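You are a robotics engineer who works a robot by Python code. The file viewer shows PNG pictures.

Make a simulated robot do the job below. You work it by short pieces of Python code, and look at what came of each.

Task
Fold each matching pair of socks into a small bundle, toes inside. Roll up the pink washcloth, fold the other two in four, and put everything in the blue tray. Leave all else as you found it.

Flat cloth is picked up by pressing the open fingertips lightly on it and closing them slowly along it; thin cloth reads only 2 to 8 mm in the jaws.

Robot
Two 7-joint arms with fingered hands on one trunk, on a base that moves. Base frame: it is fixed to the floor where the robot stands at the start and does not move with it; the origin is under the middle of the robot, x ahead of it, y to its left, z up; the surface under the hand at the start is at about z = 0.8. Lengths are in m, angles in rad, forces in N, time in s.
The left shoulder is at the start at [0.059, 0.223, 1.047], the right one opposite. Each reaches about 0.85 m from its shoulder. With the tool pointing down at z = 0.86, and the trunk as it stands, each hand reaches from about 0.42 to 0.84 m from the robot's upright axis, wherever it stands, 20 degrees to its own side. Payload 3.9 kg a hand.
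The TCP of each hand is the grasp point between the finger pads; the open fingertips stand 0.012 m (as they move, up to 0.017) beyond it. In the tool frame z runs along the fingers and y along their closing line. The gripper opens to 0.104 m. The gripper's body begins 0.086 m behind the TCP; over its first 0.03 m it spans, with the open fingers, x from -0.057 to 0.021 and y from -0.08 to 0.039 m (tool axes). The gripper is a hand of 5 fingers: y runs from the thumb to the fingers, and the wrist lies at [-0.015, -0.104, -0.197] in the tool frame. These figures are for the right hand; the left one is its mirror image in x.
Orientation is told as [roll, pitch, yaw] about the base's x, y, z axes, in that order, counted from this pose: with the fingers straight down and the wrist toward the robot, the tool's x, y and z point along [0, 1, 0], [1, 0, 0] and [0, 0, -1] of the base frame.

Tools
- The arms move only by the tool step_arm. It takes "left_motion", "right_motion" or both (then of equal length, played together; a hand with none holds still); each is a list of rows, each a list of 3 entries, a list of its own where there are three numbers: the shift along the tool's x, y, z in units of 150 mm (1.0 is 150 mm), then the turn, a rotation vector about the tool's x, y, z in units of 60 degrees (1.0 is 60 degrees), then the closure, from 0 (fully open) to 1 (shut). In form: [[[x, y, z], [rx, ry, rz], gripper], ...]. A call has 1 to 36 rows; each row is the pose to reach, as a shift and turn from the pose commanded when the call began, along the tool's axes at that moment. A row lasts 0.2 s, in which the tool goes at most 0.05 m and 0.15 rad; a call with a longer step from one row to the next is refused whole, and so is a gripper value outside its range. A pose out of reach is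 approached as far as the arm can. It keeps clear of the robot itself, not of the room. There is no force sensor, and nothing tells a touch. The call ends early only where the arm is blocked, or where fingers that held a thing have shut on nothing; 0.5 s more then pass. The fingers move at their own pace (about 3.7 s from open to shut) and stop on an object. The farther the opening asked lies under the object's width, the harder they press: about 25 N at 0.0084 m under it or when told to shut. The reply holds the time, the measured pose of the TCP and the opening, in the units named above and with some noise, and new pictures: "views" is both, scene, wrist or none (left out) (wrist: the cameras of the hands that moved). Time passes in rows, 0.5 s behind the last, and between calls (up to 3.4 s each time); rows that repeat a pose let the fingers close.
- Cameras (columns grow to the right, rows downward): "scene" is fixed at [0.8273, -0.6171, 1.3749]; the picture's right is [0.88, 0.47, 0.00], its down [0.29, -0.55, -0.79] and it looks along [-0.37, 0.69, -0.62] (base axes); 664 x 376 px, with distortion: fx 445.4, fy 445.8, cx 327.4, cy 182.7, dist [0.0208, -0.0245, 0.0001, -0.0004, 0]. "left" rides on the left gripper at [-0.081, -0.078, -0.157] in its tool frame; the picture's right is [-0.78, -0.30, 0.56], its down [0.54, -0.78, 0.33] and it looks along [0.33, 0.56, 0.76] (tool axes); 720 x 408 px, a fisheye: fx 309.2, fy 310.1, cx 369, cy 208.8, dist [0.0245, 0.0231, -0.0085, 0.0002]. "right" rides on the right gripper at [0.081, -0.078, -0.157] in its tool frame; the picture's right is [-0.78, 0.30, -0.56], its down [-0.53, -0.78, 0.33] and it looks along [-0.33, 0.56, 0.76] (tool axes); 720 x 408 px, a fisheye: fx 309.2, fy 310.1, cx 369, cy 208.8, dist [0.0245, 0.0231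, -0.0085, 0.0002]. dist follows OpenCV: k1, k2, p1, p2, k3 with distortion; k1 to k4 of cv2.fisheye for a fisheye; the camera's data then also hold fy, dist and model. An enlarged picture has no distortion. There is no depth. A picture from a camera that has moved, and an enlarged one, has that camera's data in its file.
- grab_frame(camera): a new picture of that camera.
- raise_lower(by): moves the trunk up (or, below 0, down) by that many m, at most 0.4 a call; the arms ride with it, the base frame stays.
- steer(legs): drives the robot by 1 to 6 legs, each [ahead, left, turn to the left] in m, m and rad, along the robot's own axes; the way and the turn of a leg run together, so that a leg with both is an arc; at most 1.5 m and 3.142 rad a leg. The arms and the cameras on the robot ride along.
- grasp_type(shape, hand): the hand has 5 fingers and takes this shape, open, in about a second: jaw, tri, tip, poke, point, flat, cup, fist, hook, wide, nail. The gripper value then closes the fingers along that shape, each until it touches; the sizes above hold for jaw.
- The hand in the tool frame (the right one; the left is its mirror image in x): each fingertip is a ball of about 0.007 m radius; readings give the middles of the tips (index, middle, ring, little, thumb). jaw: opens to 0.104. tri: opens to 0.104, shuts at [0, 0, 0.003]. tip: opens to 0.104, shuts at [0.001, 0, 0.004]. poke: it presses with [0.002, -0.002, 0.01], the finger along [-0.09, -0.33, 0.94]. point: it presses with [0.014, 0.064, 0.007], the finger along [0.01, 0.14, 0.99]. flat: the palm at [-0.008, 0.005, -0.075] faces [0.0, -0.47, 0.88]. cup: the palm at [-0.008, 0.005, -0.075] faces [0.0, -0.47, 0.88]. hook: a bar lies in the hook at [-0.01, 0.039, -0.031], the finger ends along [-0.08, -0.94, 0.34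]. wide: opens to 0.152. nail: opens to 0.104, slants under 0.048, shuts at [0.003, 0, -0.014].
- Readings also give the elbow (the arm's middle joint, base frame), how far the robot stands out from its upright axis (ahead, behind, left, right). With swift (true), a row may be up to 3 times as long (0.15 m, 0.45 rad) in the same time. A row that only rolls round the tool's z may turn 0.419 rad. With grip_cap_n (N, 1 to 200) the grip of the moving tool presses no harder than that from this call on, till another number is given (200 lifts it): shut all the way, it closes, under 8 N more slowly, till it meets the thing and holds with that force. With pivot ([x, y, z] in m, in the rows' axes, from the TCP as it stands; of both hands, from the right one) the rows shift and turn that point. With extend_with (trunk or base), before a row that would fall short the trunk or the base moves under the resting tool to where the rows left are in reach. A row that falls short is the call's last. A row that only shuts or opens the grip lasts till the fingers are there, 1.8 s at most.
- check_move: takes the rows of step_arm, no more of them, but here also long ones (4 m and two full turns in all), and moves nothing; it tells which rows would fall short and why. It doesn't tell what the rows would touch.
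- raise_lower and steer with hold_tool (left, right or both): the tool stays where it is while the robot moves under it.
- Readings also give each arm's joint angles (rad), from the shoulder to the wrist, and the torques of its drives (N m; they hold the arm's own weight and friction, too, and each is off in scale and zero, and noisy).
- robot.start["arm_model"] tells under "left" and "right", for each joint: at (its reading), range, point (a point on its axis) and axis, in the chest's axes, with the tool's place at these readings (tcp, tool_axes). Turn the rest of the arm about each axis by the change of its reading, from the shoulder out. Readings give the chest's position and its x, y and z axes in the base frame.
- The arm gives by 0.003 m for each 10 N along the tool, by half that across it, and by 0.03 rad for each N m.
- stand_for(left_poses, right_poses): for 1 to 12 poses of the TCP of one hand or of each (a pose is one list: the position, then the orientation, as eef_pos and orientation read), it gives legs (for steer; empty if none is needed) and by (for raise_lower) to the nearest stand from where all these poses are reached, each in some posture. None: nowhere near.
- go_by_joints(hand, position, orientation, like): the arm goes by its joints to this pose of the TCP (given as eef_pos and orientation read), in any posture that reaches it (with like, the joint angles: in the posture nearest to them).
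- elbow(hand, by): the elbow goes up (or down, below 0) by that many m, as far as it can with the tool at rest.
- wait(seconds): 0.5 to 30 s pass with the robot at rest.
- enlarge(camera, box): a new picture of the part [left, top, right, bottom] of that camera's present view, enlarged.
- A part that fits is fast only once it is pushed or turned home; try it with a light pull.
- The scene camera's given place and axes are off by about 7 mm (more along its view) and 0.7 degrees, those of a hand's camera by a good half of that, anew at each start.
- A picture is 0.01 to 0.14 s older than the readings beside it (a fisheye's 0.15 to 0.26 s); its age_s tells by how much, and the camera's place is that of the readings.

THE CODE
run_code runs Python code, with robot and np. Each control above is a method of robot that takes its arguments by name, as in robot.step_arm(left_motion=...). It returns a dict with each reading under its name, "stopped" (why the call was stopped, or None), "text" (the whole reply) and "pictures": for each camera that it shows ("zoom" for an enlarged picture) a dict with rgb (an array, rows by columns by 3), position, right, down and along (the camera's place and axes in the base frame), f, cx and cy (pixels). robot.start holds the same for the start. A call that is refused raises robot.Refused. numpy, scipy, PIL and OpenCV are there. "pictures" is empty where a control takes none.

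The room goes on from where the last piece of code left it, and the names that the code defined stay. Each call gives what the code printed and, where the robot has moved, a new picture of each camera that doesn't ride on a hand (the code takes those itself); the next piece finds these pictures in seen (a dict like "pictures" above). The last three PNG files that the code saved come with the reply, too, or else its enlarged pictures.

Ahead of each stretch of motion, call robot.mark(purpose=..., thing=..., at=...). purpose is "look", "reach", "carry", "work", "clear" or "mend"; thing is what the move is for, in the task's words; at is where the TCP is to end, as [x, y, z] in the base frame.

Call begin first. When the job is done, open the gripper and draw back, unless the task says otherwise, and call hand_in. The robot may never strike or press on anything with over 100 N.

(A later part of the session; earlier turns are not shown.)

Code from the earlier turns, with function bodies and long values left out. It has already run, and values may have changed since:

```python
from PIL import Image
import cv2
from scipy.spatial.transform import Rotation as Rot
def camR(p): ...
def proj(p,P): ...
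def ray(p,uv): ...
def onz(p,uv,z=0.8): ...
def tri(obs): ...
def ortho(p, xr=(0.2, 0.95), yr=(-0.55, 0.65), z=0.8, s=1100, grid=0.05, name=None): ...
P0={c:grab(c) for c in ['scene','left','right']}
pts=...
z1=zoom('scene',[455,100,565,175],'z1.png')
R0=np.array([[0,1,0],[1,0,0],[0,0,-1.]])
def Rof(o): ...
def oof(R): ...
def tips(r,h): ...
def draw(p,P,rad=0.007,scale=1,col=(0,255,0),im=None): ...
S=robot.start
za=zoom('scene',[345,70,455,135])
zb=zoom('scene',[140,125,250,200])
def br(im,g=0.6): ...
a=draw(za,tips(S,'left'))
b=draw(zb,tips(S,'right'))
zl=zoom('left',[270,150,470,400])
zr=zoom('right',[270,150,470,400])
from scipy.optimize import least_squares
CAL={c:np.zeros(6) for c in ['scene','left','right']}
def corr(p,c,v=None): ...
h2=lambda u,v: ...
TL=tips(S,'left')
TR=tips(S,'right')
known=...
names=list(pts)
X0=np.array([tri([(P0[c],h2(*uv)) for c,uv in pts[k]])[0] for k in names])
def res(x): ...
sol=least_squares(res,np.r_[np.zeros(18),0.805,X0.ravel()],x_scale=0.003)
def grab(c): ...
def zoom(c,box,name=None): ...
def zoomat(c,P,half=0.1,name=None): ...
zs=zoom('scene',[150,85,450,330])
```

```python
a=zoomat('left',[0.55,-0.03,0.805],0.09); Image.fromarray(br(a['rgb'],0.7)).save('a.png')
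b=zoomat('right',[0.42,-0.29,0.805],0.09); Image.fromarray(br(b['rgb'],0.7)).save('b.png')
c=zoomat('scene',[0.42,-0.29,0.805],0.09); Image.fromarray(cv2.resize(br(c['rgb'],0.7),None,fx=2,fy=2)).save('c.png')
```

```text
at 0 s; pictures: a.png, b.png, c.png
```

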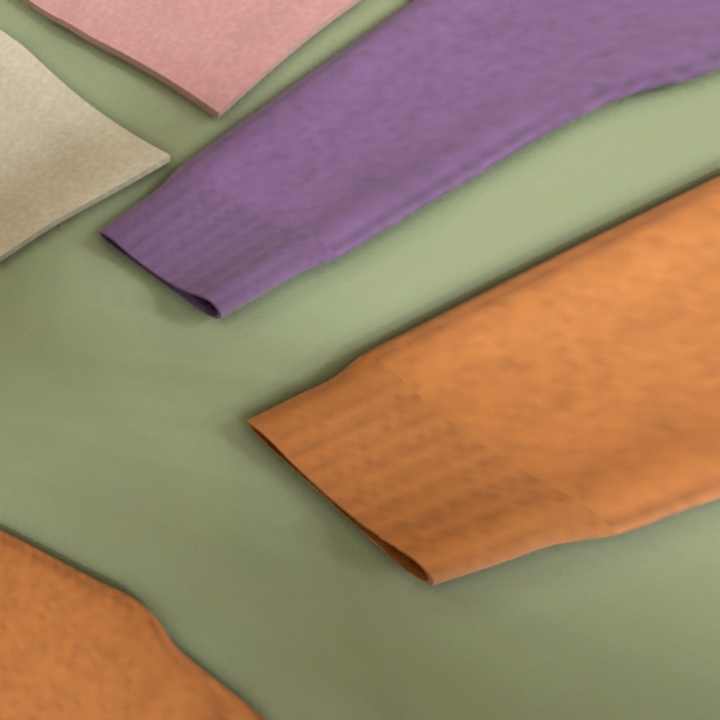

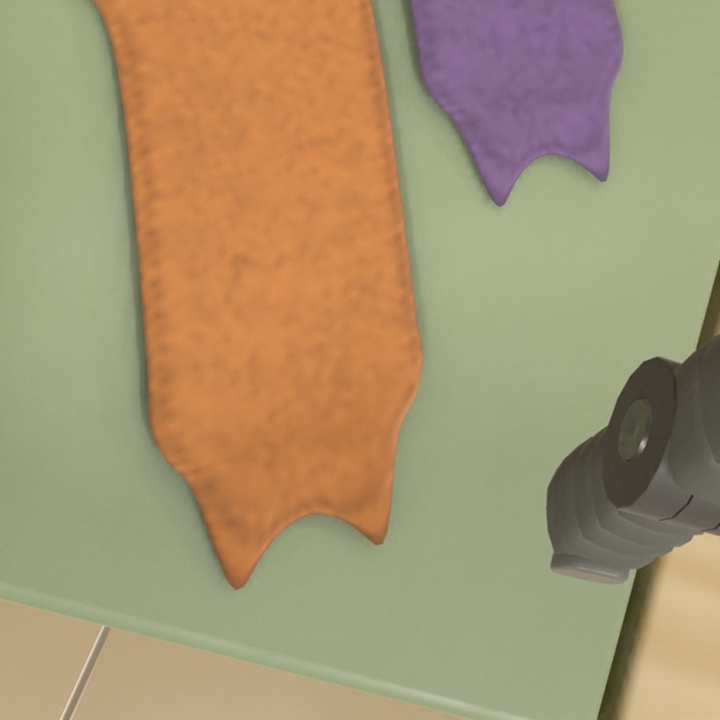

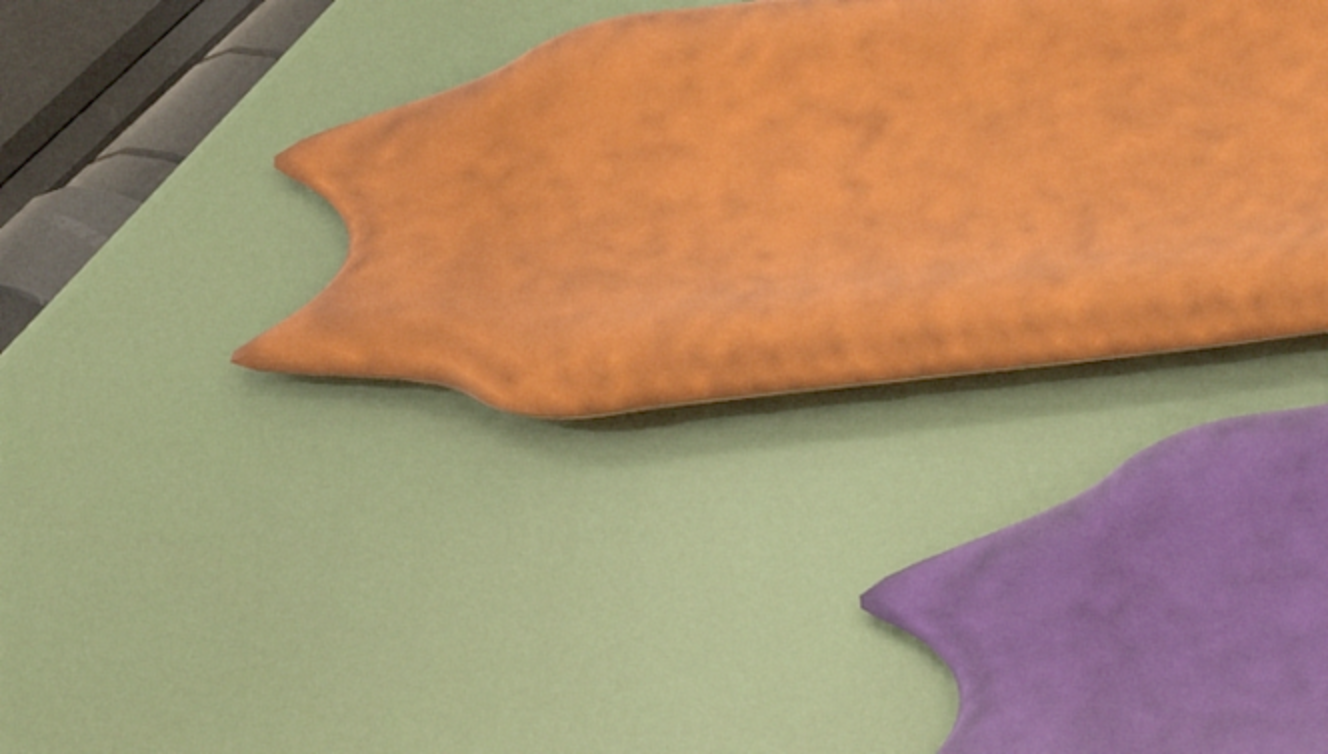

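```python
from scipy.interpolate import PchipInterpolator
from scipy.spatial.transform import RotationSpline, Slerp
D=np.pi/180
CMD={h:dict(p=np.array(S[h+'_eef_pos'],float),R=Rof([0,0,0]),g=0.0) for h in['left','right']}
LAST=S
def G(op): return float(np.clip(1-op/0.104,0,1))
def ori(yaw=0,lean=0,side=0):
    # yaw about z (deg); lean>0: fingers point forward (toward tool +y); side: turn about the closing line, >0 fingers point to tool +x
    return Rot.from_euler('z',yaw*D).as_matrix()@Rot.from_euler('y',-lean*D).as_matrix()@Rot.from_euler('x',side*D).as_matrix()@R0
def path(h,keys,start=None):
    # keys: (row, pos, R, grip); None keeps the one before
    c=start or CMD[h]; T=[0];P=[c['p']];Rs=[c['R']];Gs=[c['g']]
    for t,p,R,g in keys:
        T.append(t);P.append(P[-1] if p is None else np.array(p,float));Rs.append(Rs[-1] if R is None else R);Gs.append(Gs[-1] if g is None else g)
    t=np.arange(1,T[-1]+1); P=np.array(P)
    pp=PchipInterpolator(T,P)(t) if len(T)>2 else np.array([P[0]+(P[1]-P[0])*k/T[1] for k in t])
    rr=Slerp(T,Rot.from_matrix(np.array(Rs)))(t).as_matrix()
    gg=np.interp(t,T,Gs)
    return [(pp[i],rr[i],float(gg[i])) for i in range(len(t))]
def torows(h,pl,lim=True,sw=1):
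    c=CMD[h]; rows=[]; pp,pR=c['p'],c['R']
    for i,(p,R,g) in enumerate(pl):
        d=np.linalg.norm(p-pp); a=Rot.from_matrix(pR.T@R).magnitude()
        if lim and (d>0.0499*sw or a>0.1499*sw): raise ValueError(f'{h} row {i+1} too long {d:.3f} {a:.3f}')
        pp,pR=p,R
        rows.append([list(map(float,c['R'].T@(p-c['p'])/0.15)),list(map(float,Rot.from_matrix(c['R'].T@R).as_rotvec()/(np.pi/3))),float(np.clip(g,0,1))])
    return rows
def pad(L,R):
    n=max(len(L or []),len(R or []))
    f=lambda a: None if not a else list(a)+[a[-1]]*(n-len(a))
    return f(L),f(R)
def check(L=None,R=None,lim=False):
    L,R=pad(L,R); kw={}
    if L: kw['left_motion']=torows('left',L,lim)
    if R: kw['right_motion']=torows('right',R,lim)
    r=robot.check_move(**kw); print(r['text']); return r
def status(r,hs=('left','right')):
    for h in hs:
        p=np.array(r[h+'_eef_pos']); e=Rot.from_matrix(Rof(r[h+'_orientation'])@CMD[h]['R'].T).as_rotvec()
        print(h,p,'err mm',((p-CMD[h]['p'])*1000).round(1),'rot',e.round(3),'open',r[h+'_opening'],'q',np.round(r[h+'_joint angles'],2),'tq',r[h+'_joint torques'])
    print('t',r['clock'],'stopped',r['stopped'],'chest',r['chest position'])
def sync(h,r=None):
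    r=r or LAST; CMD[h]['p']=np.array(r[h+'_eef_pos'],float); CMD[h]['R']=Rof(r[h+'_orientation'])
def go(L=None,R=None,quiet=False,**kw):
    global LAST
    L,R=pad(L,R); sw=3 if kw.get('swift') else 1
    if L: kw['left_motion']=torows('left',L,True,sw)
    if R: kw['right_motion']=torows('right',R,True,sw)
    r=robot.step_arm(**kw); LAST=r; hs=[]
    for h,a in(('left',L),('right',R)):
        if a: CMD[h].update(p=a[-1][0].copy(),R=a[-1][1].copy(),g=a[-1][2]); hs.append(h)
    if not quiet: status(r,hs)
    if r['stopped'] or 'short' in r['text']: print('!!!',r['text'])
    return r
K=lambda p,R,g=0:(np.array(p,float),R,g)
print('orange L->R'); check([K([.58,.275,.815],ori(2)),K([.54,.1,.88],ori(2)),K([.501,-.078,.825],ori(2))],[K([.488,.091,.815],ori(36)),K([.45,-.08,.88],ori(36)),K([.409,-.262,.825],ori(36))])
print('purple R->L'); check([K([.605,-.09,.815],ori(4)),K([.53,.1,.88],ori(4)),K([.464,.295,.825],ori(4))],[K([.524,-.283,.815],ori(36)),K([.45,-.08,.88],ori(36)),K([.383,.098,.825],ori(36))])
```

```text
orange L->R
right hand would fall short: row 1, 2 (row 1: joint 1, 2 at its end (1 is at the shoulder); short by 0.143 m and 0.209 rad; another posture of the arm reaches the last pose; with extend_with the robot looks for a place from which the rows are in reach)
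left fingertips at the last pose, as now bent (base frame): [[0.558, -0.082, 0.824], [0.558, -0.065, 0.823], [0.559, -0.048, 0.827], [0.555, -0.033, 0.846], [0.441, -0.08, 0.825]]
right fingertips at the last pose, as now bent (base frame): [[0.451, -0.222, 0.823], [0.462, -0.235, 0.822], [0.472, -0.249, 0.826], [0.479, -0.263, 0.845], [0.36, -0.296, 0.824]]
purple R->L
right hand would fall short: row 3 (row 3: joint 1, 2 at its end (1 is at the shoulder); short by 0.126 m and 0.0 rad; another posture of the arm reaches the last pose; with extend_with the robot looks for a place from which the rows are in reach)
left fingertips at the last pose, as now bent (base frame): [[0.521, 0.293, 0.823], [0.521, 0.31, 0.822], [0.521, 0.328, 0.826], [0.517, 0.342, 0.845], [0.404, 0.291, 0.824]]
right fingertips at the last pose, as now bent (base frame): [[0.425, 0.138, 0.824], [0.436, 0.125, 0.823], [0.446, 0.111, 0.827], [0.453, 0.097, 0.846], [0.334, 0.064, 0.824]]
at 0 s; pictures: scene
```

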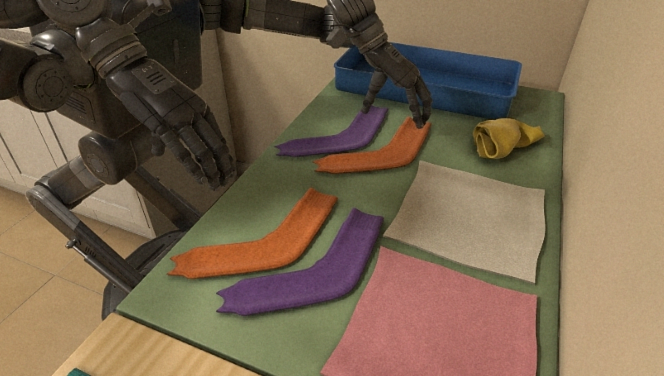

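```python
AM=S['arm_model']
def rotm(a,t):
    a=np.asarray(a)/np.linalg.norm(a); Kx=np.array([[0,-a[2],a[1]],[a[2],0,-a[0]],[-a[1],a[0],0]]); return np.eye(3)+np.sin(t)*Kx+(1-np.cos(t))*Kx@Kx
def chest(r=None):
    r=r or LAST; A=np.array(r['chest axes']).T; u,s,vt=np.linalg.svd(A); return np.array(r['chest position']),u@vt
def fk(h,q,ch=None):
    m=AM[h]; cp,cR=ch or chest(); R=cR.copy(); t=cp.copy(); J=[];A=[]
    for i in range(7):
        p=np.array(m['point'][i]); a=np.array(m['axis'][i]); J.append(R@p+t); A.append(R@a)
        Ri=rotm(a,q[i]-m['at'][i]); t=t+R@(p-Ri@p); R=R@Ri
    return R@np.array(m['tcp'])+t, R@np.array(m['tool_axes']).T, np.array(J), np.array(A)
def ik(h,p,R,q0,ch=None,it=80,center=0.0):
    lo,hi=np.array(AM[h]['range']).T; q=np.array(q0,float)
    for k in range(it):
        P,Rr,J,A=fk(h,q,ch); e=np.r_[p-P,0.3*Rot.from_matrix(R@Rr.T).as_rotvec()]
        Jm=np.vstack([np.cross(A,P-J).T,0.3*A.T]); Jp=Jm.T@np.linalg.inv(Jm@Jm.T+1e-4*np.eye(6))
        dq=Jp@e
        if center and k<it-10:
            u=(2*q-lo-hi)/(hi-lo); dq+=(np.eye(7)-Jp@Jm)@(-center*u**5)
        n=np.abs(dq).max(); q=np.clip(q+dq*min(1,0.3/max(n,1e-9)),lo+0.02,hi-0.02)
        if not center and np.linalg.norm(e)<1e-4: break
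    P,Rr,J,A=fk(h,q,ch); return q,np.linalg.norm(np.r_[p-P,0.3*Rot.from_matrix(R@Rr.T).as_rotvec()]),J
def margin(h,q):
    lo,hi=np.array(AM[h]['range']).T; return np.minimum(q-lo,hi-q).min()
for h in['left','right']: 
    P,Rr,J,A=fk(h,S[h+'_joint angles']); print(h,P.round(4),oof(Rr).round(3),J.round(3).tolist())
rng=np.random.default_rng(0)
def sols(h,p,R,n=40,ch=None):
    lo,hi=np.array(AM[h]['range']).T; out=[]
    for i in range(n):
        q,e,J=ik(h,np.array(p),R,rng.uniform(lo,hi),ch)
        if e<1e-3: out.append((J[3][2],q,J[3]))
    for z,q,e in sorted(out,key=lambda a:a[0]): print(q.round(2),'elbow',e.round(2),'m',margin(h,q).round(2))
sols('right',[.488,.091,.815],ori(36),80); print(); sols('right',[.383,.098,.825],ori(36),60)
```

```text
left [0.57   0.1434 0.9183] [-0.002 -0.    -0.001] [[0.059, 0.154, 1.047], [0.059, 0.223, 1.047], [0.137, 0.278, 1.024], [0.331, 0.394, 0.98], [0.387, 0.324, 1.022], [0.465, 0.159, 1.115], [0.499, 0.159, 1.072]]
right [ 0.4279 -0.2623  1.021 ] [ 0.    -0.001  0.001] [[0.059, -0.153, 1.047], [0.059, -0.223, 1.047], [0.066, -0.302, 1.105], [0.099, -0.48, 1.247], [0.179, -0.422, 1.247], [0.323, -0.277, 1.218], [0.356, -0.277, 1.174]]
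[ 0.73 -0.34 -0.5   1.78  0.02 -1.78 -0.02] elbow [ 0.24 -0.1   0.8 ] m 0.06
[ 0.74 -0.33 -0.51  1.78  0.03 -1.78 -0.  ] elbow [ 0.24 -0.11  0.8 ] m 0.07
[ 0.71 -0.38 -0.47  1.78 -0.02 -1.78 -0.06] elbow [ 0.23 -0.09  0.8 ] m 0.02
[ 0.71 -0.38 -0.47  1.78 -0.02 -1.78 -0.06] elbow [ 0.23 -0.09  0.8 ] m 0.02
[ 0.71 -0.38 -0.47  1.78 -0.02 -1.78 -0.06] elbow [ 0.23 -0.09  0.8 ] m 0.02
[ 0.89 -0.12 -0.71  1.78 -2.84  1.73 -2.86] elbow [ 0.28 -0.17  0.81] m 0.02
[ 0.91 -0.1  -0.73  1.78  0.32 -1.72  0.31] elbow [ 0.29 -0.18  0.82] m 0.28
[ 0.93 -0.08 -0.75  1.78  0.35 -1.71  0.34] elbow [ 0.29 -0.18  0.82] m 0.29
[ 1.02  0.01 -0.86  1.78 -2.68  1.66 -2.69] elbow [ 0.31 -0.21  0.84] m 0.18
[ 1.22  0.14 -1.09  1.78 -2.48  1.52 -2.46] elbow [ 0.35 -0.25  0.89] m 0.38
[ 1.41  0.22 -1.31  1.78 -2.34  1.38 -2.3 ] elbow [ 0.37 -0.27  0.95] m 0.52
[ 1.46  0.23 -1.36  1.78 -2.31  1.34 -2.26] elbow [ 0.37 -0.28  0.96] m 0.55
[ 1.62  0.25 -1.54  1.78  0.93 -1.21  0.99] elbow [ 0.38 -0.28  1.01] m 0.65
[ 1.67  0.25 -1.59  1.78 -2.19  1.17 -2.12] elbow [ 0.38 -0.28  1.02] m 0.65
[ 1.68  0.25 -1.61  1.78 -2.18  1.15 -2.11] elbow [ 0.38 -0.28  1.03] m 0.65
[ 1.84  0.23 -1.79  1.78  1.03 -1.01  1.14] elbow [ 0.38 -0.28  1.07] m 0.63
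[ 1.88  0.22 -1.83  1.78 -2.09  0.98 -1.98] elbow [ 0.38 -0.28  1.09] m 0.62
[ 2.07  0.15 -2.04  1.78 -2.01  0.79 -1.85] elbow [ 0.37 -0.25  1.14] m 0.52
[ 2.16  0.1  -2.14  1.78  1.16 -0.69  1.36] elbow [ 0.36 -0.24  1.17] m 0.42
[ 2.18  0.08 -2.17  1.78  1.17 -0.66  1.37] elbow [ 0.36 -0.23  1.17] m 0.4
[ 2.28  0.   -2.29  1.78  1.19 -0.54  1.47] elbow [ 0.35 -0.21  1.2 ] m 0.28
[ 2.49 -0.23 -2.55  1.78  1.08 -0.22  1.86] elbow [ 0.3  -0.14  1.25] m 0.02

[ 0.53 -0.38 -0.7   2.09 -0.13 -1.96  0.05] elbow [ 0.18 -0.09  0.77] m 0.02
[ 0.53 -0.38 -0.7   2.09 -0.13 -1.96  0.05] elbow [ 0.18 -0.09  0.77] m 0.02
[ 0.53 -0.38 -0.7   2.09 -0.13 -1.96  0.05] elbow [ 0.18 -0.09  0.77] m 0.02
[ 0.53 -0.38 -0.7   2.09 -0.13 -1.96  0.05] elbow [ 0.18 -0.09  0.77] m 0.02
[ 0.77 -0.15 -0.85  2.09  0.18 -1.95  0.42] elbow [ 0.25 -0.16  0.79] m 0.05
[ 0.79 -0.13 -0.87  2.09  0.21 -1.95  0.45] elbow [ 0.26 -0.16  0.79] m 0.06
[ 0.96 -0.01 -1.    2.09  0.4  -1.88  0.69] elbow [ 0.3  -0.2   0.82] m 0.13
[ 1.02  0.03 -1.05  2.09 -2.68  1.85 -2.38] elbow [ 0.31 -0.22  0.84] m 0.16
[ 1.07  0.06 -1.09  2.09 -2.63  1.82 -2.33] elbow [ 0.32 -0.22  0.85] m 0.19
[ 1.08  0.06 -1.09  2.09  0.51 -1.81  0.82] elbow [ 0.32 -0.22  0.85] m 0.19
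[ 1.08  0.06 -1.1   2.09 -2.63  1.81 -2.32] elbow [ 0.32 -0.23  0.85] m 0.19
[ 1.11  0.07 -1.12  2.09  0.54 -1.8   0.85] elbow [ 0.33 -0.23  0.86] m 0.21
[ 1.19  0.11 -1.19  2.09 -2.54  1.74 -2.21] elbow [ 0.34 -0.24  0.88] m 0.26
[ 1.62  0.2  -1.55  2.09 -2.29  1.43 -1.86] elbow [ 0.38 -0.27  1.01] m 0.42
[ 1.8   0.19 -1.7   2.09 -2.22  1.28 -1.73] elbow [ 0.38 -0.27  1.06] m 0.42
[ 1.83  0.19 -1.72  2.09  0.93 -1.26  1.42] elbow [ 0.38 -0.26  1.07] m 0.42
[ 1.9   0.17 -1.79  2.09 -2.19  1.19 -1.66] elbow [ 0.38 -0.26  1.09] m 0.42
[ 1.97  0.16 -1.84  2.09 -2.17  1.14 -1.62] elbow [ 0.38 -0.26  1.11] m 0.42
[ 2.73 -0.35 -2.42  2.09  0.67 -0.33  2.52] elbow [ 0.24 -0.1   1.29] m 0.05
at 0 s; pictures: none, as the robot has not moved
```

```python
TIPLOG=[]
def logtips(r):
    for h in['left','right']: TIPLOG.append((h,r[h+'_shape'],r[h+'_opening'],np.array(r[h+'_fingertips'])))
robot.mark(purpose='reach',thing='orange sock',at=[.58,.275,.815])
r=go(L=path('left',[(6,[.58,.275,.86],ori(2),G(0.085))])); logtips(r)
robot.mark(purpose='reach',thing='orange sock',at=[.488,.091,.815])
r=robot.go_by_joints(hand='right',position=[.47,.06,.90],orientation=[0,0,36*D],like=[1.62,0.3,-1.5,1.85,0.93,-1.25,1.0]); LAST=r
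CMD['right'].update(p=np.array([.47,.06,.90]),R=ori(36))
status(r); print(r['left_fingertips'])
```

```text
left [0.5788 0.2746 0.8604] err mm [-1.2 -0.4  0.4] rot [-0.     0.005 -0.004] open 0.0874 q [ 1.27  0.91 -0.88  1.82  0.9  -1.45  0.75] tq [12.08, 3.98, 6.69, 1.76, -0.49, 0.52, 0.04]
t 2.5 stopped None chest [0.0212, 0.0, 1.053]
Traceback (most recent call last):
  File "code9", line 8, in <module>
    r=robot.go_by_joints(hand='right',position=[.47,.06,.90],orientation=[0,0,36*D],like=[1.62,0.3,-1.5,1.85,0.93,-1.25,1.0]); LAST=r
Refused: it found no way there; nothing moved
at 2 s; pictures: scene
```

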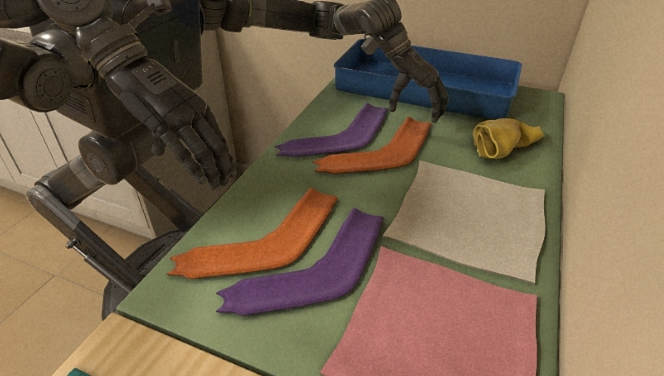

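```python
q0=np.array(LAST['right_joint angles']); p0=np.array(LAST['right_eef_pos'])
def jdev(h,q0,q1):
    P=np.array([fk(h,q0+(q1-q0)*s)[0] for s in np.linspace(0,1,21)]); d=P[-1]-P[0]; d/=np.linalg.norm(d)
    e=(P-P[0])-np.outer((P-P[0])@d,d); return np.linalg.norm(e,axis=1).max().round(3),P[:,2].min().round(3),P[:,0].max().round(3)
for tgt,yw in [([.47,.06,.90],36),([.47,-.05,.92],30),([.47,-.12,.95],20),([.46,-.18,.97],15)]:
    for seed in [[1.62,0.3,-1.5,1.85,0.93,-1.25,1.0],[1.2,0.9,-0.9,1.9,0.9,-1.5,0.8],[1.0,1.3,-0.5,2.0,1.2,-1.3,0.9]]:
        q,e,J=ik('right',np.array(tgt),ori(yw),seed); print(tgt,q.round(2),round(e,4),J[3].round(2),jdev('right',q0,q))
print(LAST['left_fingertips'])
```

```text
[0.47, 0.06, 0.9] [ 1.74  0.34 -1.4   1.9   1.1  -1.34  0.96] 0.0 [ 0.37 -0.31  1.05] (np.float64(0.116), np.float64(0.9), np.float64(0.505))
[0.47, 0.06, 0.9] [ 1.43  0.23 -1.07  1.9   0.9  -1.63  0.78] 0.0 [ 0.37 -0.28  0.96] (np.float64(0.146), np.float64(0.866), np.float64(0.505))
[0.47, 0.06, 0.9] [ 1.42  0.23 -1.05  1.9   0.89 -1.64  0.77] 0.0 [ 0.37 -0.28  0.95] (np.float64(0.148), np.float64(0.864), np.float64(0.506))
[0.47, -0.05, 0.92] [ 1.76  0.66 -1.35  2.09  1.19 -1.36  0.93] 0.0 [ 0.33 -0.41  1.06] (np.float64(0.095), np.float64(0.918), np.float64(0.478))
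[0.47, -0.05, 0.92] [ 1.42  0.52 -0.94  2.09  1.02 -1.67  0.77] 0.0 [ 0.34 -0.37  0.96] (np.float64(0.118), np.float64(0.897), np.float64(0.479))
[0.47, -0.05, 0.92] [ 1.38  0.5  -0.9   2.09  1.   -1.7   0.75] 0.0 [ 0.34 -0.37  0.95] (np.float64(0.121), np.float64(0.894), np.float64(0.479))
[0.47, -0.12, 0.95] [ 1.82  0.83 -1.3   2.14  1.26 -1.45  0.97] 0.0 [ 0.29 -0.45  1.07] (np.float64(0.085), np.float64(0.94), np.float64(0.47))
[0.47, -0.12, 0.95] [ 1.45  0.68 -0.85  2.14  1.1  -1.75  0.84] 0.0 [ 0.32 -0.42  0.98] (np.float64(0.101), np.float64(0.926), np.float64(0.471))
[0.47, -0.12, 0.95] [ 1.41  0.65 -0.8   2.14  1.08 -1.79  0.82] 0.0 [ 0.32 -0.41  0.97] (np.float64(0.104), np.float64(0.924), np.float64(0.471))
[0.46, -0.18, 0.97] [ 1.85  1.   -1.25  2.18  1.34 -1.48  0.92] 0.0 [ 0.25 -0.49  1.07] (np.float64(0.08), np.float64(0.958), np.float64(0.46))
[0.46, -0.18, 0.97] [ 1.46  0.84 -0.76  2.18  1.2  -1.77  0.83] 0.0 [ 0.28 -0.46  1.  ] (np.float64(0.09), np.float64(0.949), np.float64(0.46))
[0.46, -0.18, 0.97] [ 1.4   0.8  -0.69  2.18  1.17 -1.82  0.81] 0.0 [ 0.29 -0.45  0.98] (np.float64(0.093), np.float64(0.948), np.float64(0.46))
[[-0.0062, 0.05, 0.0038], [0.0106, 0.0507, 0.0046], [0.0266, 0.05, 0.0], [0.0439, 0.0501, -0.0145], [-0.0001, -0.0513, 0.003]]
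at 2 s; pictures: none, as the robot has not moved
```

```python
def byjoints(h,p,R,like):
    global LAST
    r=robot.go_by_joints(hand=h,position=list(map(float,p)),orientation=list(map(float,oof(R))),like=list(map(float,like))); LAST=r
    CMD[h].update(p=np.array(p,float),R=R); status(r); return r
for tgt,yw,like in [([.47,.02,.91],30,[1.7,0.45,-1.35,2.0,1.12,-1.38,0.93]),([.47,-.05,.92],25,[1.72,0.66,-1.3,2.09,1.19,-1.38,0.9]),([.47,-.12,.95],20,[1.75,0.8,-1.22,2.14,1.24,-1.5,0.95])]:
    try:
        r=byjoints('right',tgt,ori(yw),like); print('ok',tgt); break
    except robot.Refused as e: print(tgt,e)
```

```text
[0.47, 0.02, 0.91] it found no way there; nothing moved
left [0.5792 0.2757 0.8602] err mm [-0.8  0.7  0.2] rot [-0.002  0.005 -0.004] open 0.0874 q [ 1.28  0.92 -0.91  1.82  0.91 -1.44  0.76] tq [11.78, 4.25, 6.66, 1.66, -0.46, 0.59, 0.02]
right [ 0.4705 -0.0501  0.9203] err mm [ 0.5 -0.1  0.3] rot [-0.001  0.002  0.002] open 0.1037 q [ 1.69  0.62 -1.26  2.1   1.12 -1.49  1.  ] tq [14.72, 0.54, 7.04, 0.14, -0.56, 0.41, -0.06]
t 6.8 stopped None chest [0.0219, 0.0008, 1.0535]
ok [0.47, -0.05, 0.92]
at 7 s; pictures: scene
```

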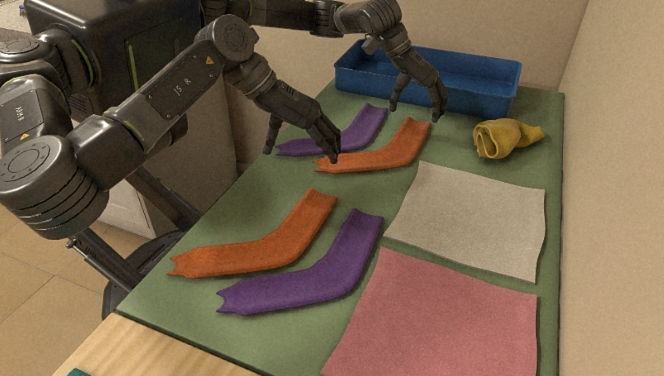

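```python
check([K([.58,.275,.85],ori(2)),K([.58,.275,.815],ori(2)),K([.54,.1,.88],ori(2)),K([.501,-.078,.825],ori(2))],[K([.488,.091,.85],ori(36)),K([.488,.091,.815],ori(36)),K([.45,-.08,.88],ori(36)),K([.409,-.262,.825],ori(36))])
def big(c,name,s=2,g=0.8):
    p=grab(c); Image.fromarray(cv2.resize(br(p['rgb'],g),None,fx=s,fy=s,interpolation=cv2.INTER_CUBIC)).save(name); return p
pl=big('left','a.png'); pr=big('right','b.png')
ortho(pr,xr=(0.28,0.95),yr=(-0.15,0.65),z=0.805,s=1400,name='c.png')
PR1=pr
```

```text
every row is in reach
left fingertips at the last pose, as now bent (base frame): [[0.55, -0.082, 0.823], [0.549, -0.065, 0.823], [0.549, -0.049, 0.827], [0.548, -0.033, 0.842], [0.449, -0.079, 0.824]]
right fingertips at the last pose, as now bent (base frame): [[0.452, -0.223, 0.822], [0.463, -0.236, 0.821], [0.473, -0.25, 0.825], [0.48, -0.263, 0.844], [0.361, -0.297, 0.823]]
at 7 s; pictures: scene, a.png, b.png, c.png
```

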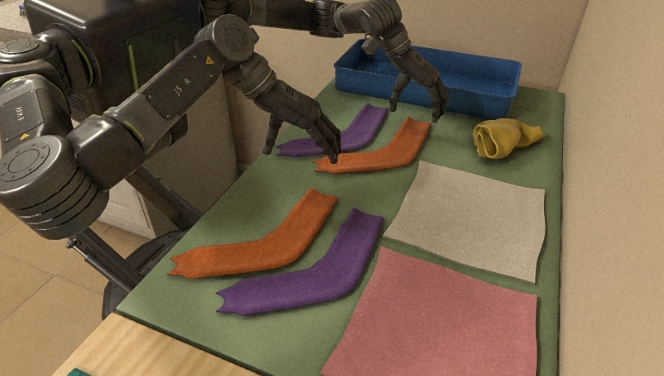

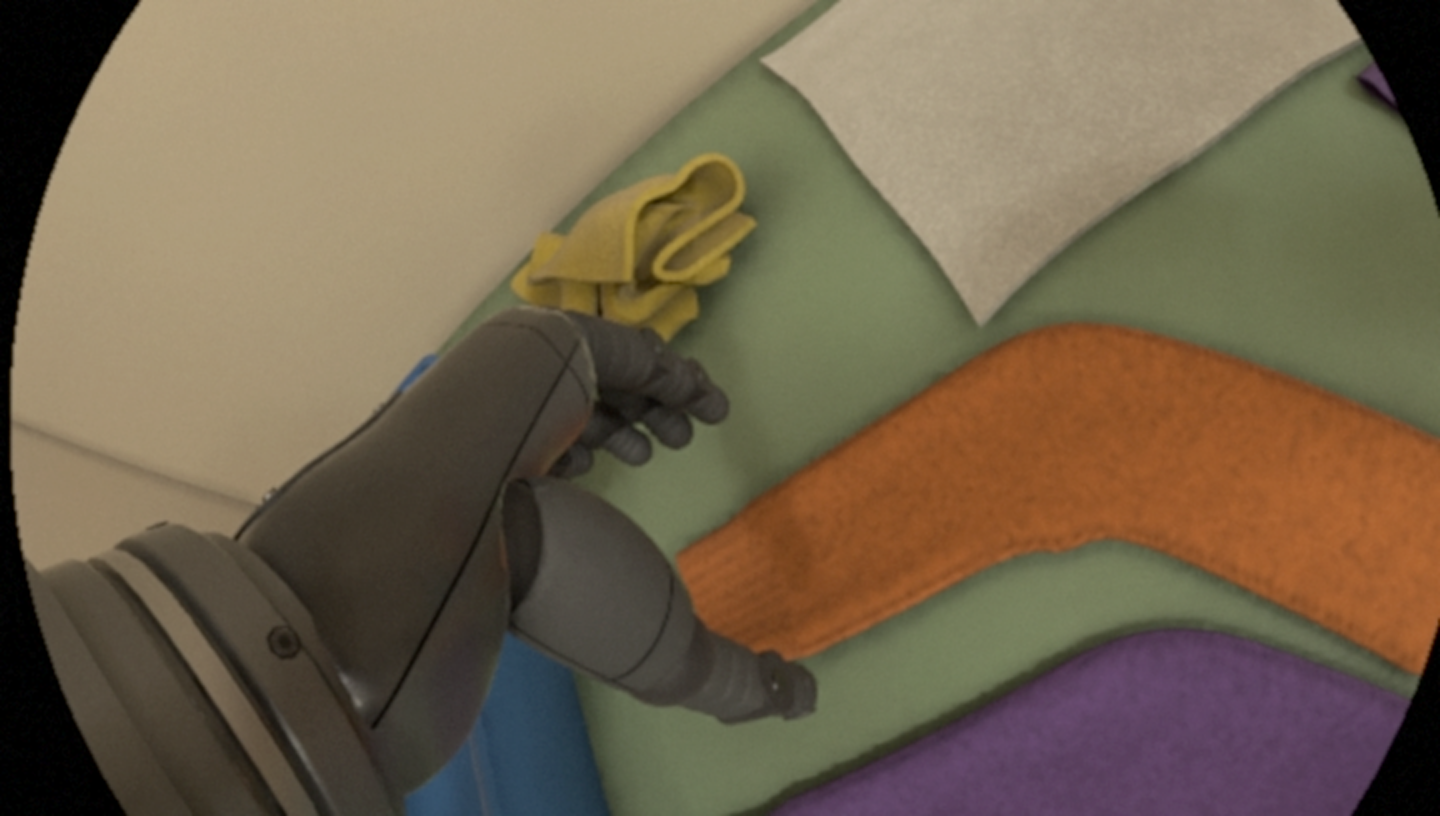

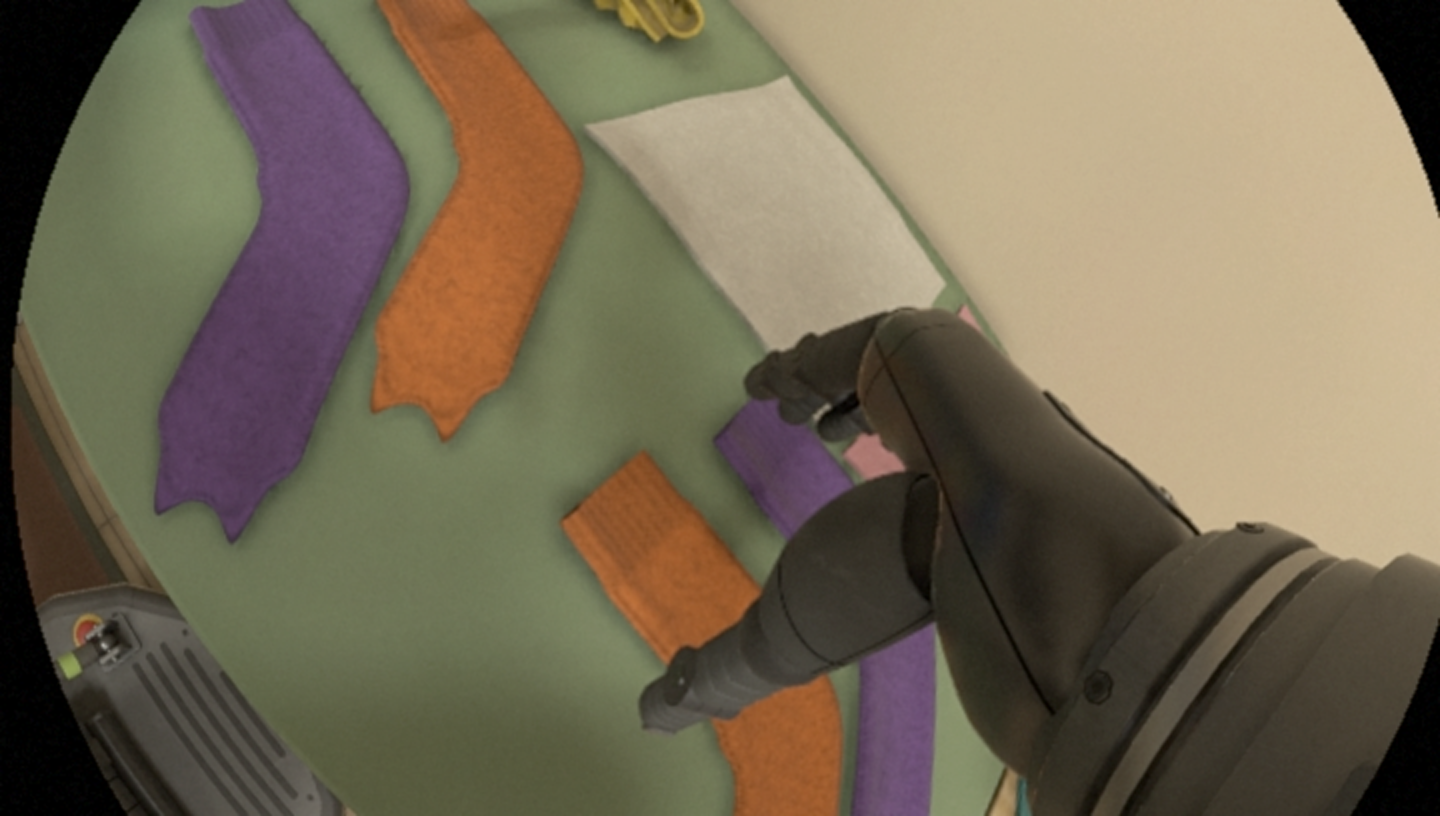

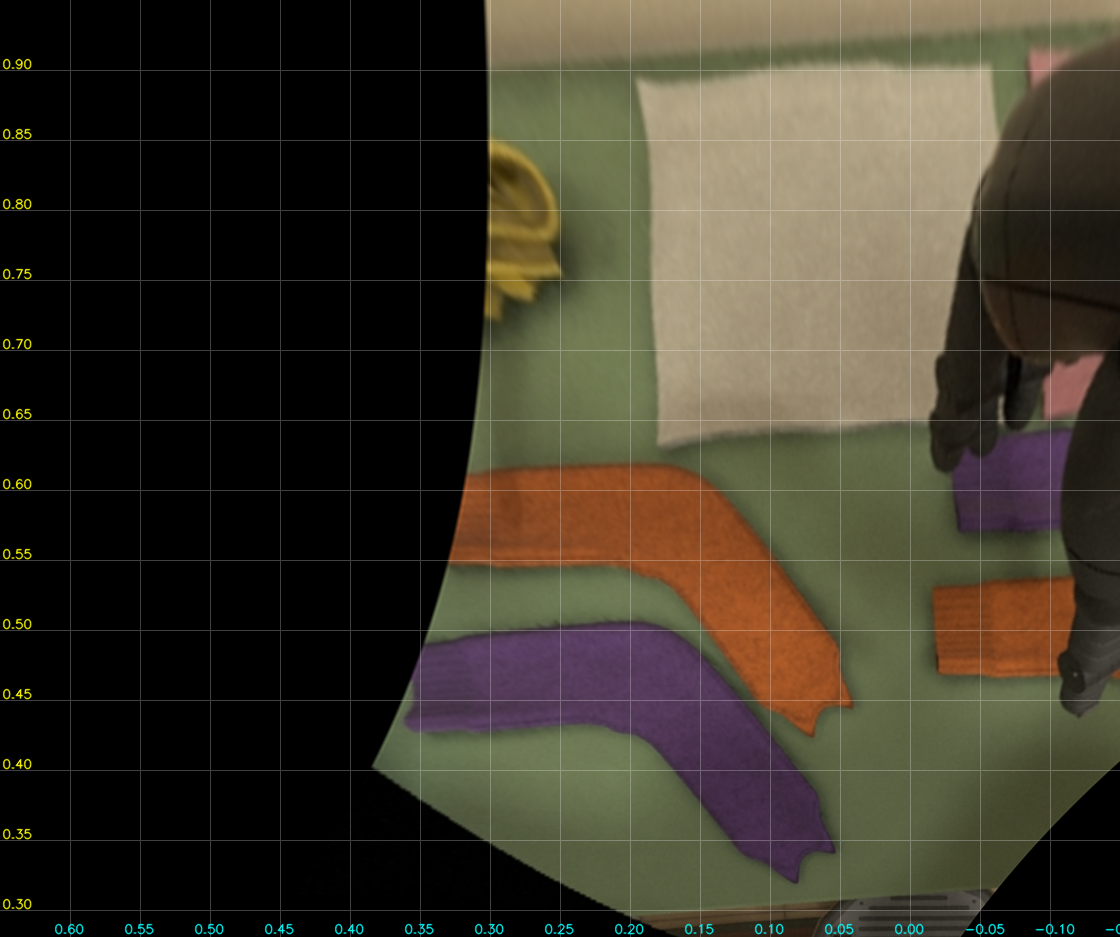

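```python
ZY1=zoomat('left',[0.78,0.33,0.83],0.11); Image.fromarray(br(ZY1['rgb'],0.8)).save('y1.png')
ZY0=zoomat('scene',[0.78,0.33,0.83],0.11)
robot.mark(purpose='reach',thing='orange sock',at=[.482,.093,.817])
r=go(L=path('left',[(4,[.58,.275,.85],None,None),(9,[.58,.275,.8145],None,None)]),
     R=path('right',[(5,[.48,.085,.855],ori(36),G(0.065)),(7,[.482,.093,.828],None,G(0.055)),(9,[.482,.093,.818],None,None)])); logtips(r)
print(r['right_fingertips'])
def pair(name,s=1.0,g=0.8):
    a=grab('left');b=grab('right'); Image.fromarray(cv2.resize(br(np.hstack([a['rgb'],b['rgb']]),g),None,fx=s,fy=s,interpolation=cv2.INTER_CUBIC)).save(name); return a,b
def tipzoom(name,g=0.7,hs=('left','right')):
    ims=[br(zoom(h,[250,130,490,400])['rgb'],g) for h in hs]; Image.fromarray(np.hstack(ims)).save(name)
def sz(P,half=0.15,name='s.png',g=0.8,s=2):
    c=zoomat('scene',P,half); Image.fromarray(cv2.resize(br(c['rgb'],g),None,fx=s,fy=s,interpolation=cv2.INTER_CUBIC)).save(name); return c
tipzoom('a.png'); sz([0.53,0.18,0.82],0.17);
```

```text
left [0.5796 0.2755 0.8152] err mm [-0.4  0.5  0.7] rot [-0.002  0.005 -0.004] open 0.0874 q [ 1.19  0.92 -0.93  1.81  0.84 -1.36  0.78] tq [11.94, 4.26, 6.39, 1.76, -0.52, 0.43, -0.01]
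right [0.4819 0.0929 0.8178] err mm [-0.1 -0.1 -0.2] rot [-0.     0.004  0.004] open 0.0547 q [ 1.54  0.24 -1.44  1.8   0.88 -1.3   0.95] tq [16.02, -0.54, 7.43, 1.6, -0.55, 0.45, -0.03]
t 9.7 stopped None chest [0.0223, 0.0015, 1.053]
[[0.0053, 0.0337, 0.0037], [-0.0112, 0.0339, 0.003], [-0.0275, 0.0362, -0.0004], [-0.0424, 0.0366, -0.0121], [-0.0002, -0.0349, 0.0034]]
at 10 s; pictures: scene, y1.png, a.png, s.png
```

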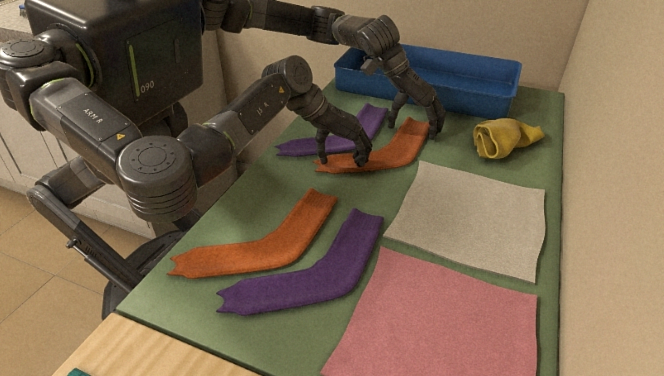

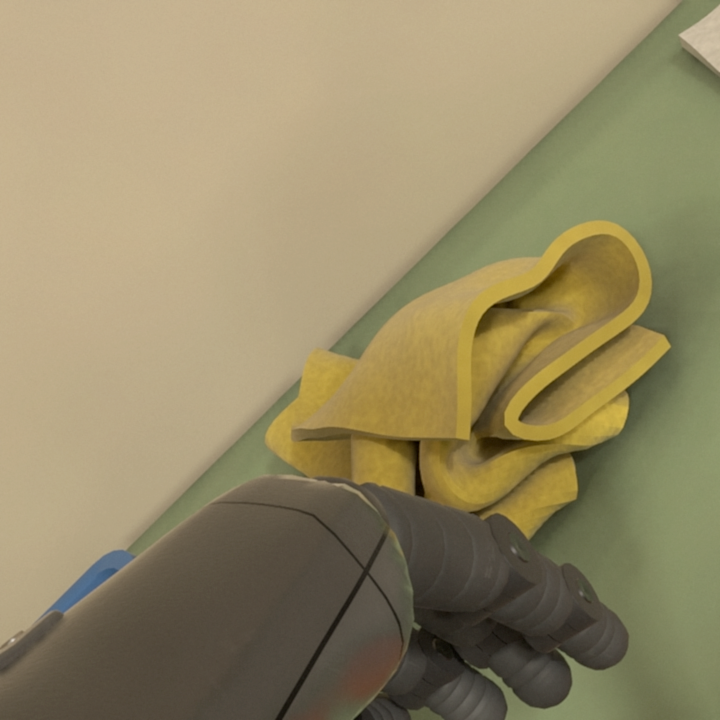

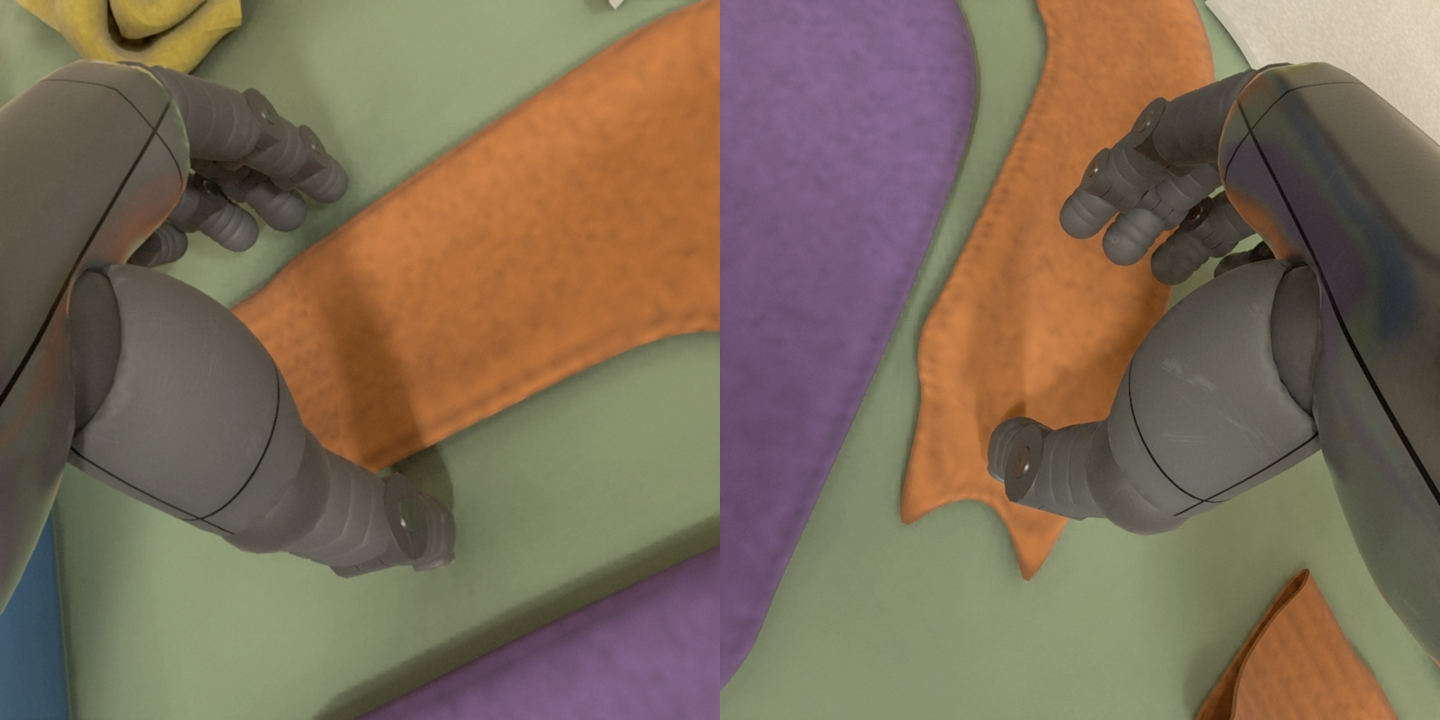

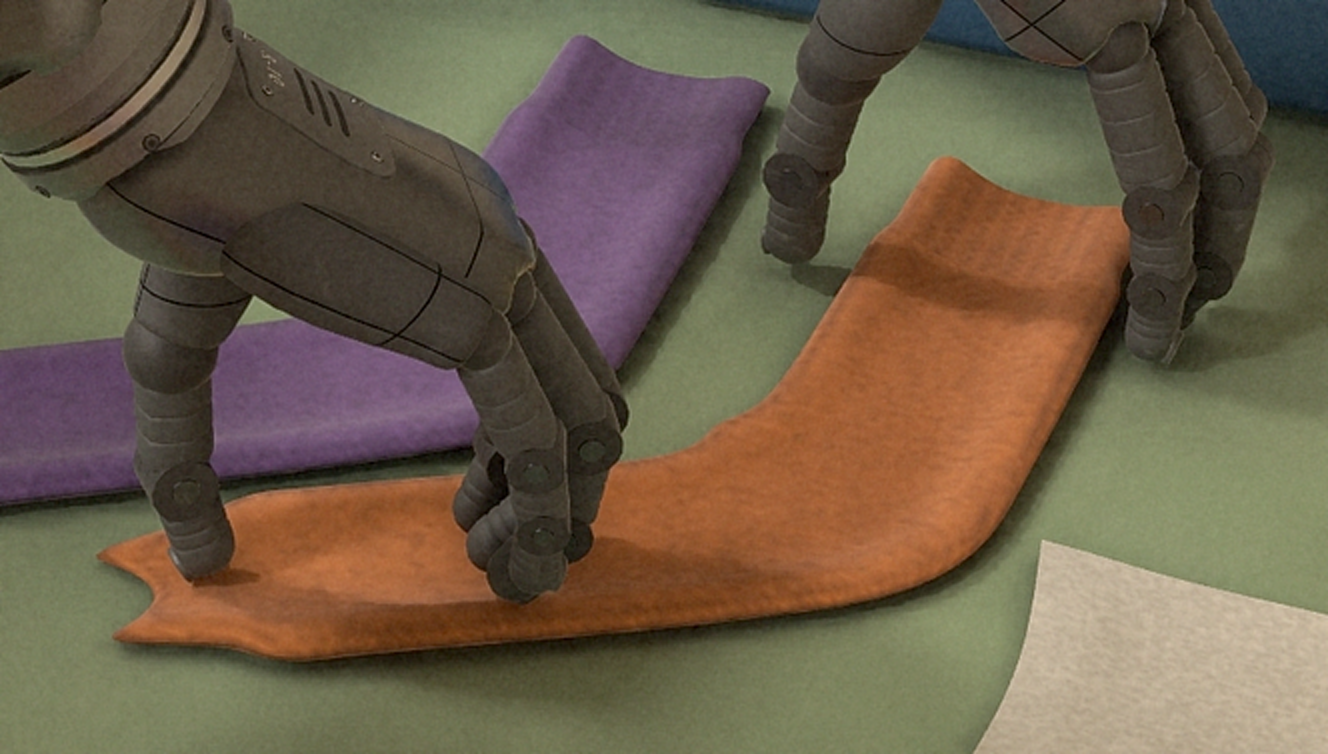

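```python
r=go(L=path('left',[(2,[.58,.275,.8118],None,None)]),R=path('right',[(2,[.482,.093,.813],None,None)]))
r=go(L=path('left',[(14,None,None,1.0),(15,None,None,1.0)]),R=path('right',[(12,None,None,1.0),(15,None,None,1.0)])); logtips(r)
print(r['left_fingertips'],r['right_fingertips'])
tipzoom('a.png'); sz([0.53,0.18,0.82],0.17);
```

```text
left [0.5792 0.2747 0.8127] err mm [-0.8 -0.3  0.9] rot [-0.002  0.005 -0.004] open 0.0874 q [ 1.19  0.92 -0.93  1.81  0.84 -1.35  0.78] tq [11.28, 4.64, 6.4, 1.7, -0.54, 0.6, 0.06]
right [0.482  0.0935 0.8137] err mm [0.  0.5 0.7] rot [0.    0.003 0.004] open 0.0546 q [ 1.53  0.24 -1.44  1.8   0.87 -1.29  0.95] tq [14.76, -0.73, 6.56, 1.75, -0.42, 0.41, -0.01]
t 10.6 stopped None chest [0.0221, 0.0014, 1.053]
left [0.5792 0.2752 0.8133] err mm [-0.8  0.2  1.5] rot [-0.002  0.005 -0.004] open 0.0101 q [ 1.19  0.92 -0.93  1.81  0.84 -1.35  0.78] tq [11.32, 4.71, 6.54, 1.84, -0.45, 0.42, -0.01]
right [0.4822 0.0932 0.8134] err mm [0.2 0.2 0.4] rot [0.    0.003 0.004] open 0.0022 q [ 1.53  0.24 -1.44  1.8   0.87 -1.29  0.95] tq [14.61, -0.71, 6.46, 1.39, -0.37, 0.25, -0.05]
t 16.4 stopped None chest [0.0221, 0.0015, 1.0529]
[[-0.0074, 0.0139, 0.004], [0.0103, 0.0115, 0.0028], [0.0269, 0.008, 0.0], [0.0433, 0.011, -0.0118], [-0.0023, -0.0024, -0.0007]] [[0.0145, 0.0054, 0.0037], [-0.0104, 0.0071, 0.0038], [-0.0274, 0.0046, 0.0004], [-0.0419, 0.0066, -0.0126], [0.0025, -0.0021, -0.0004]]
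at 17 s; pictures: scene, a.png, s.png
```

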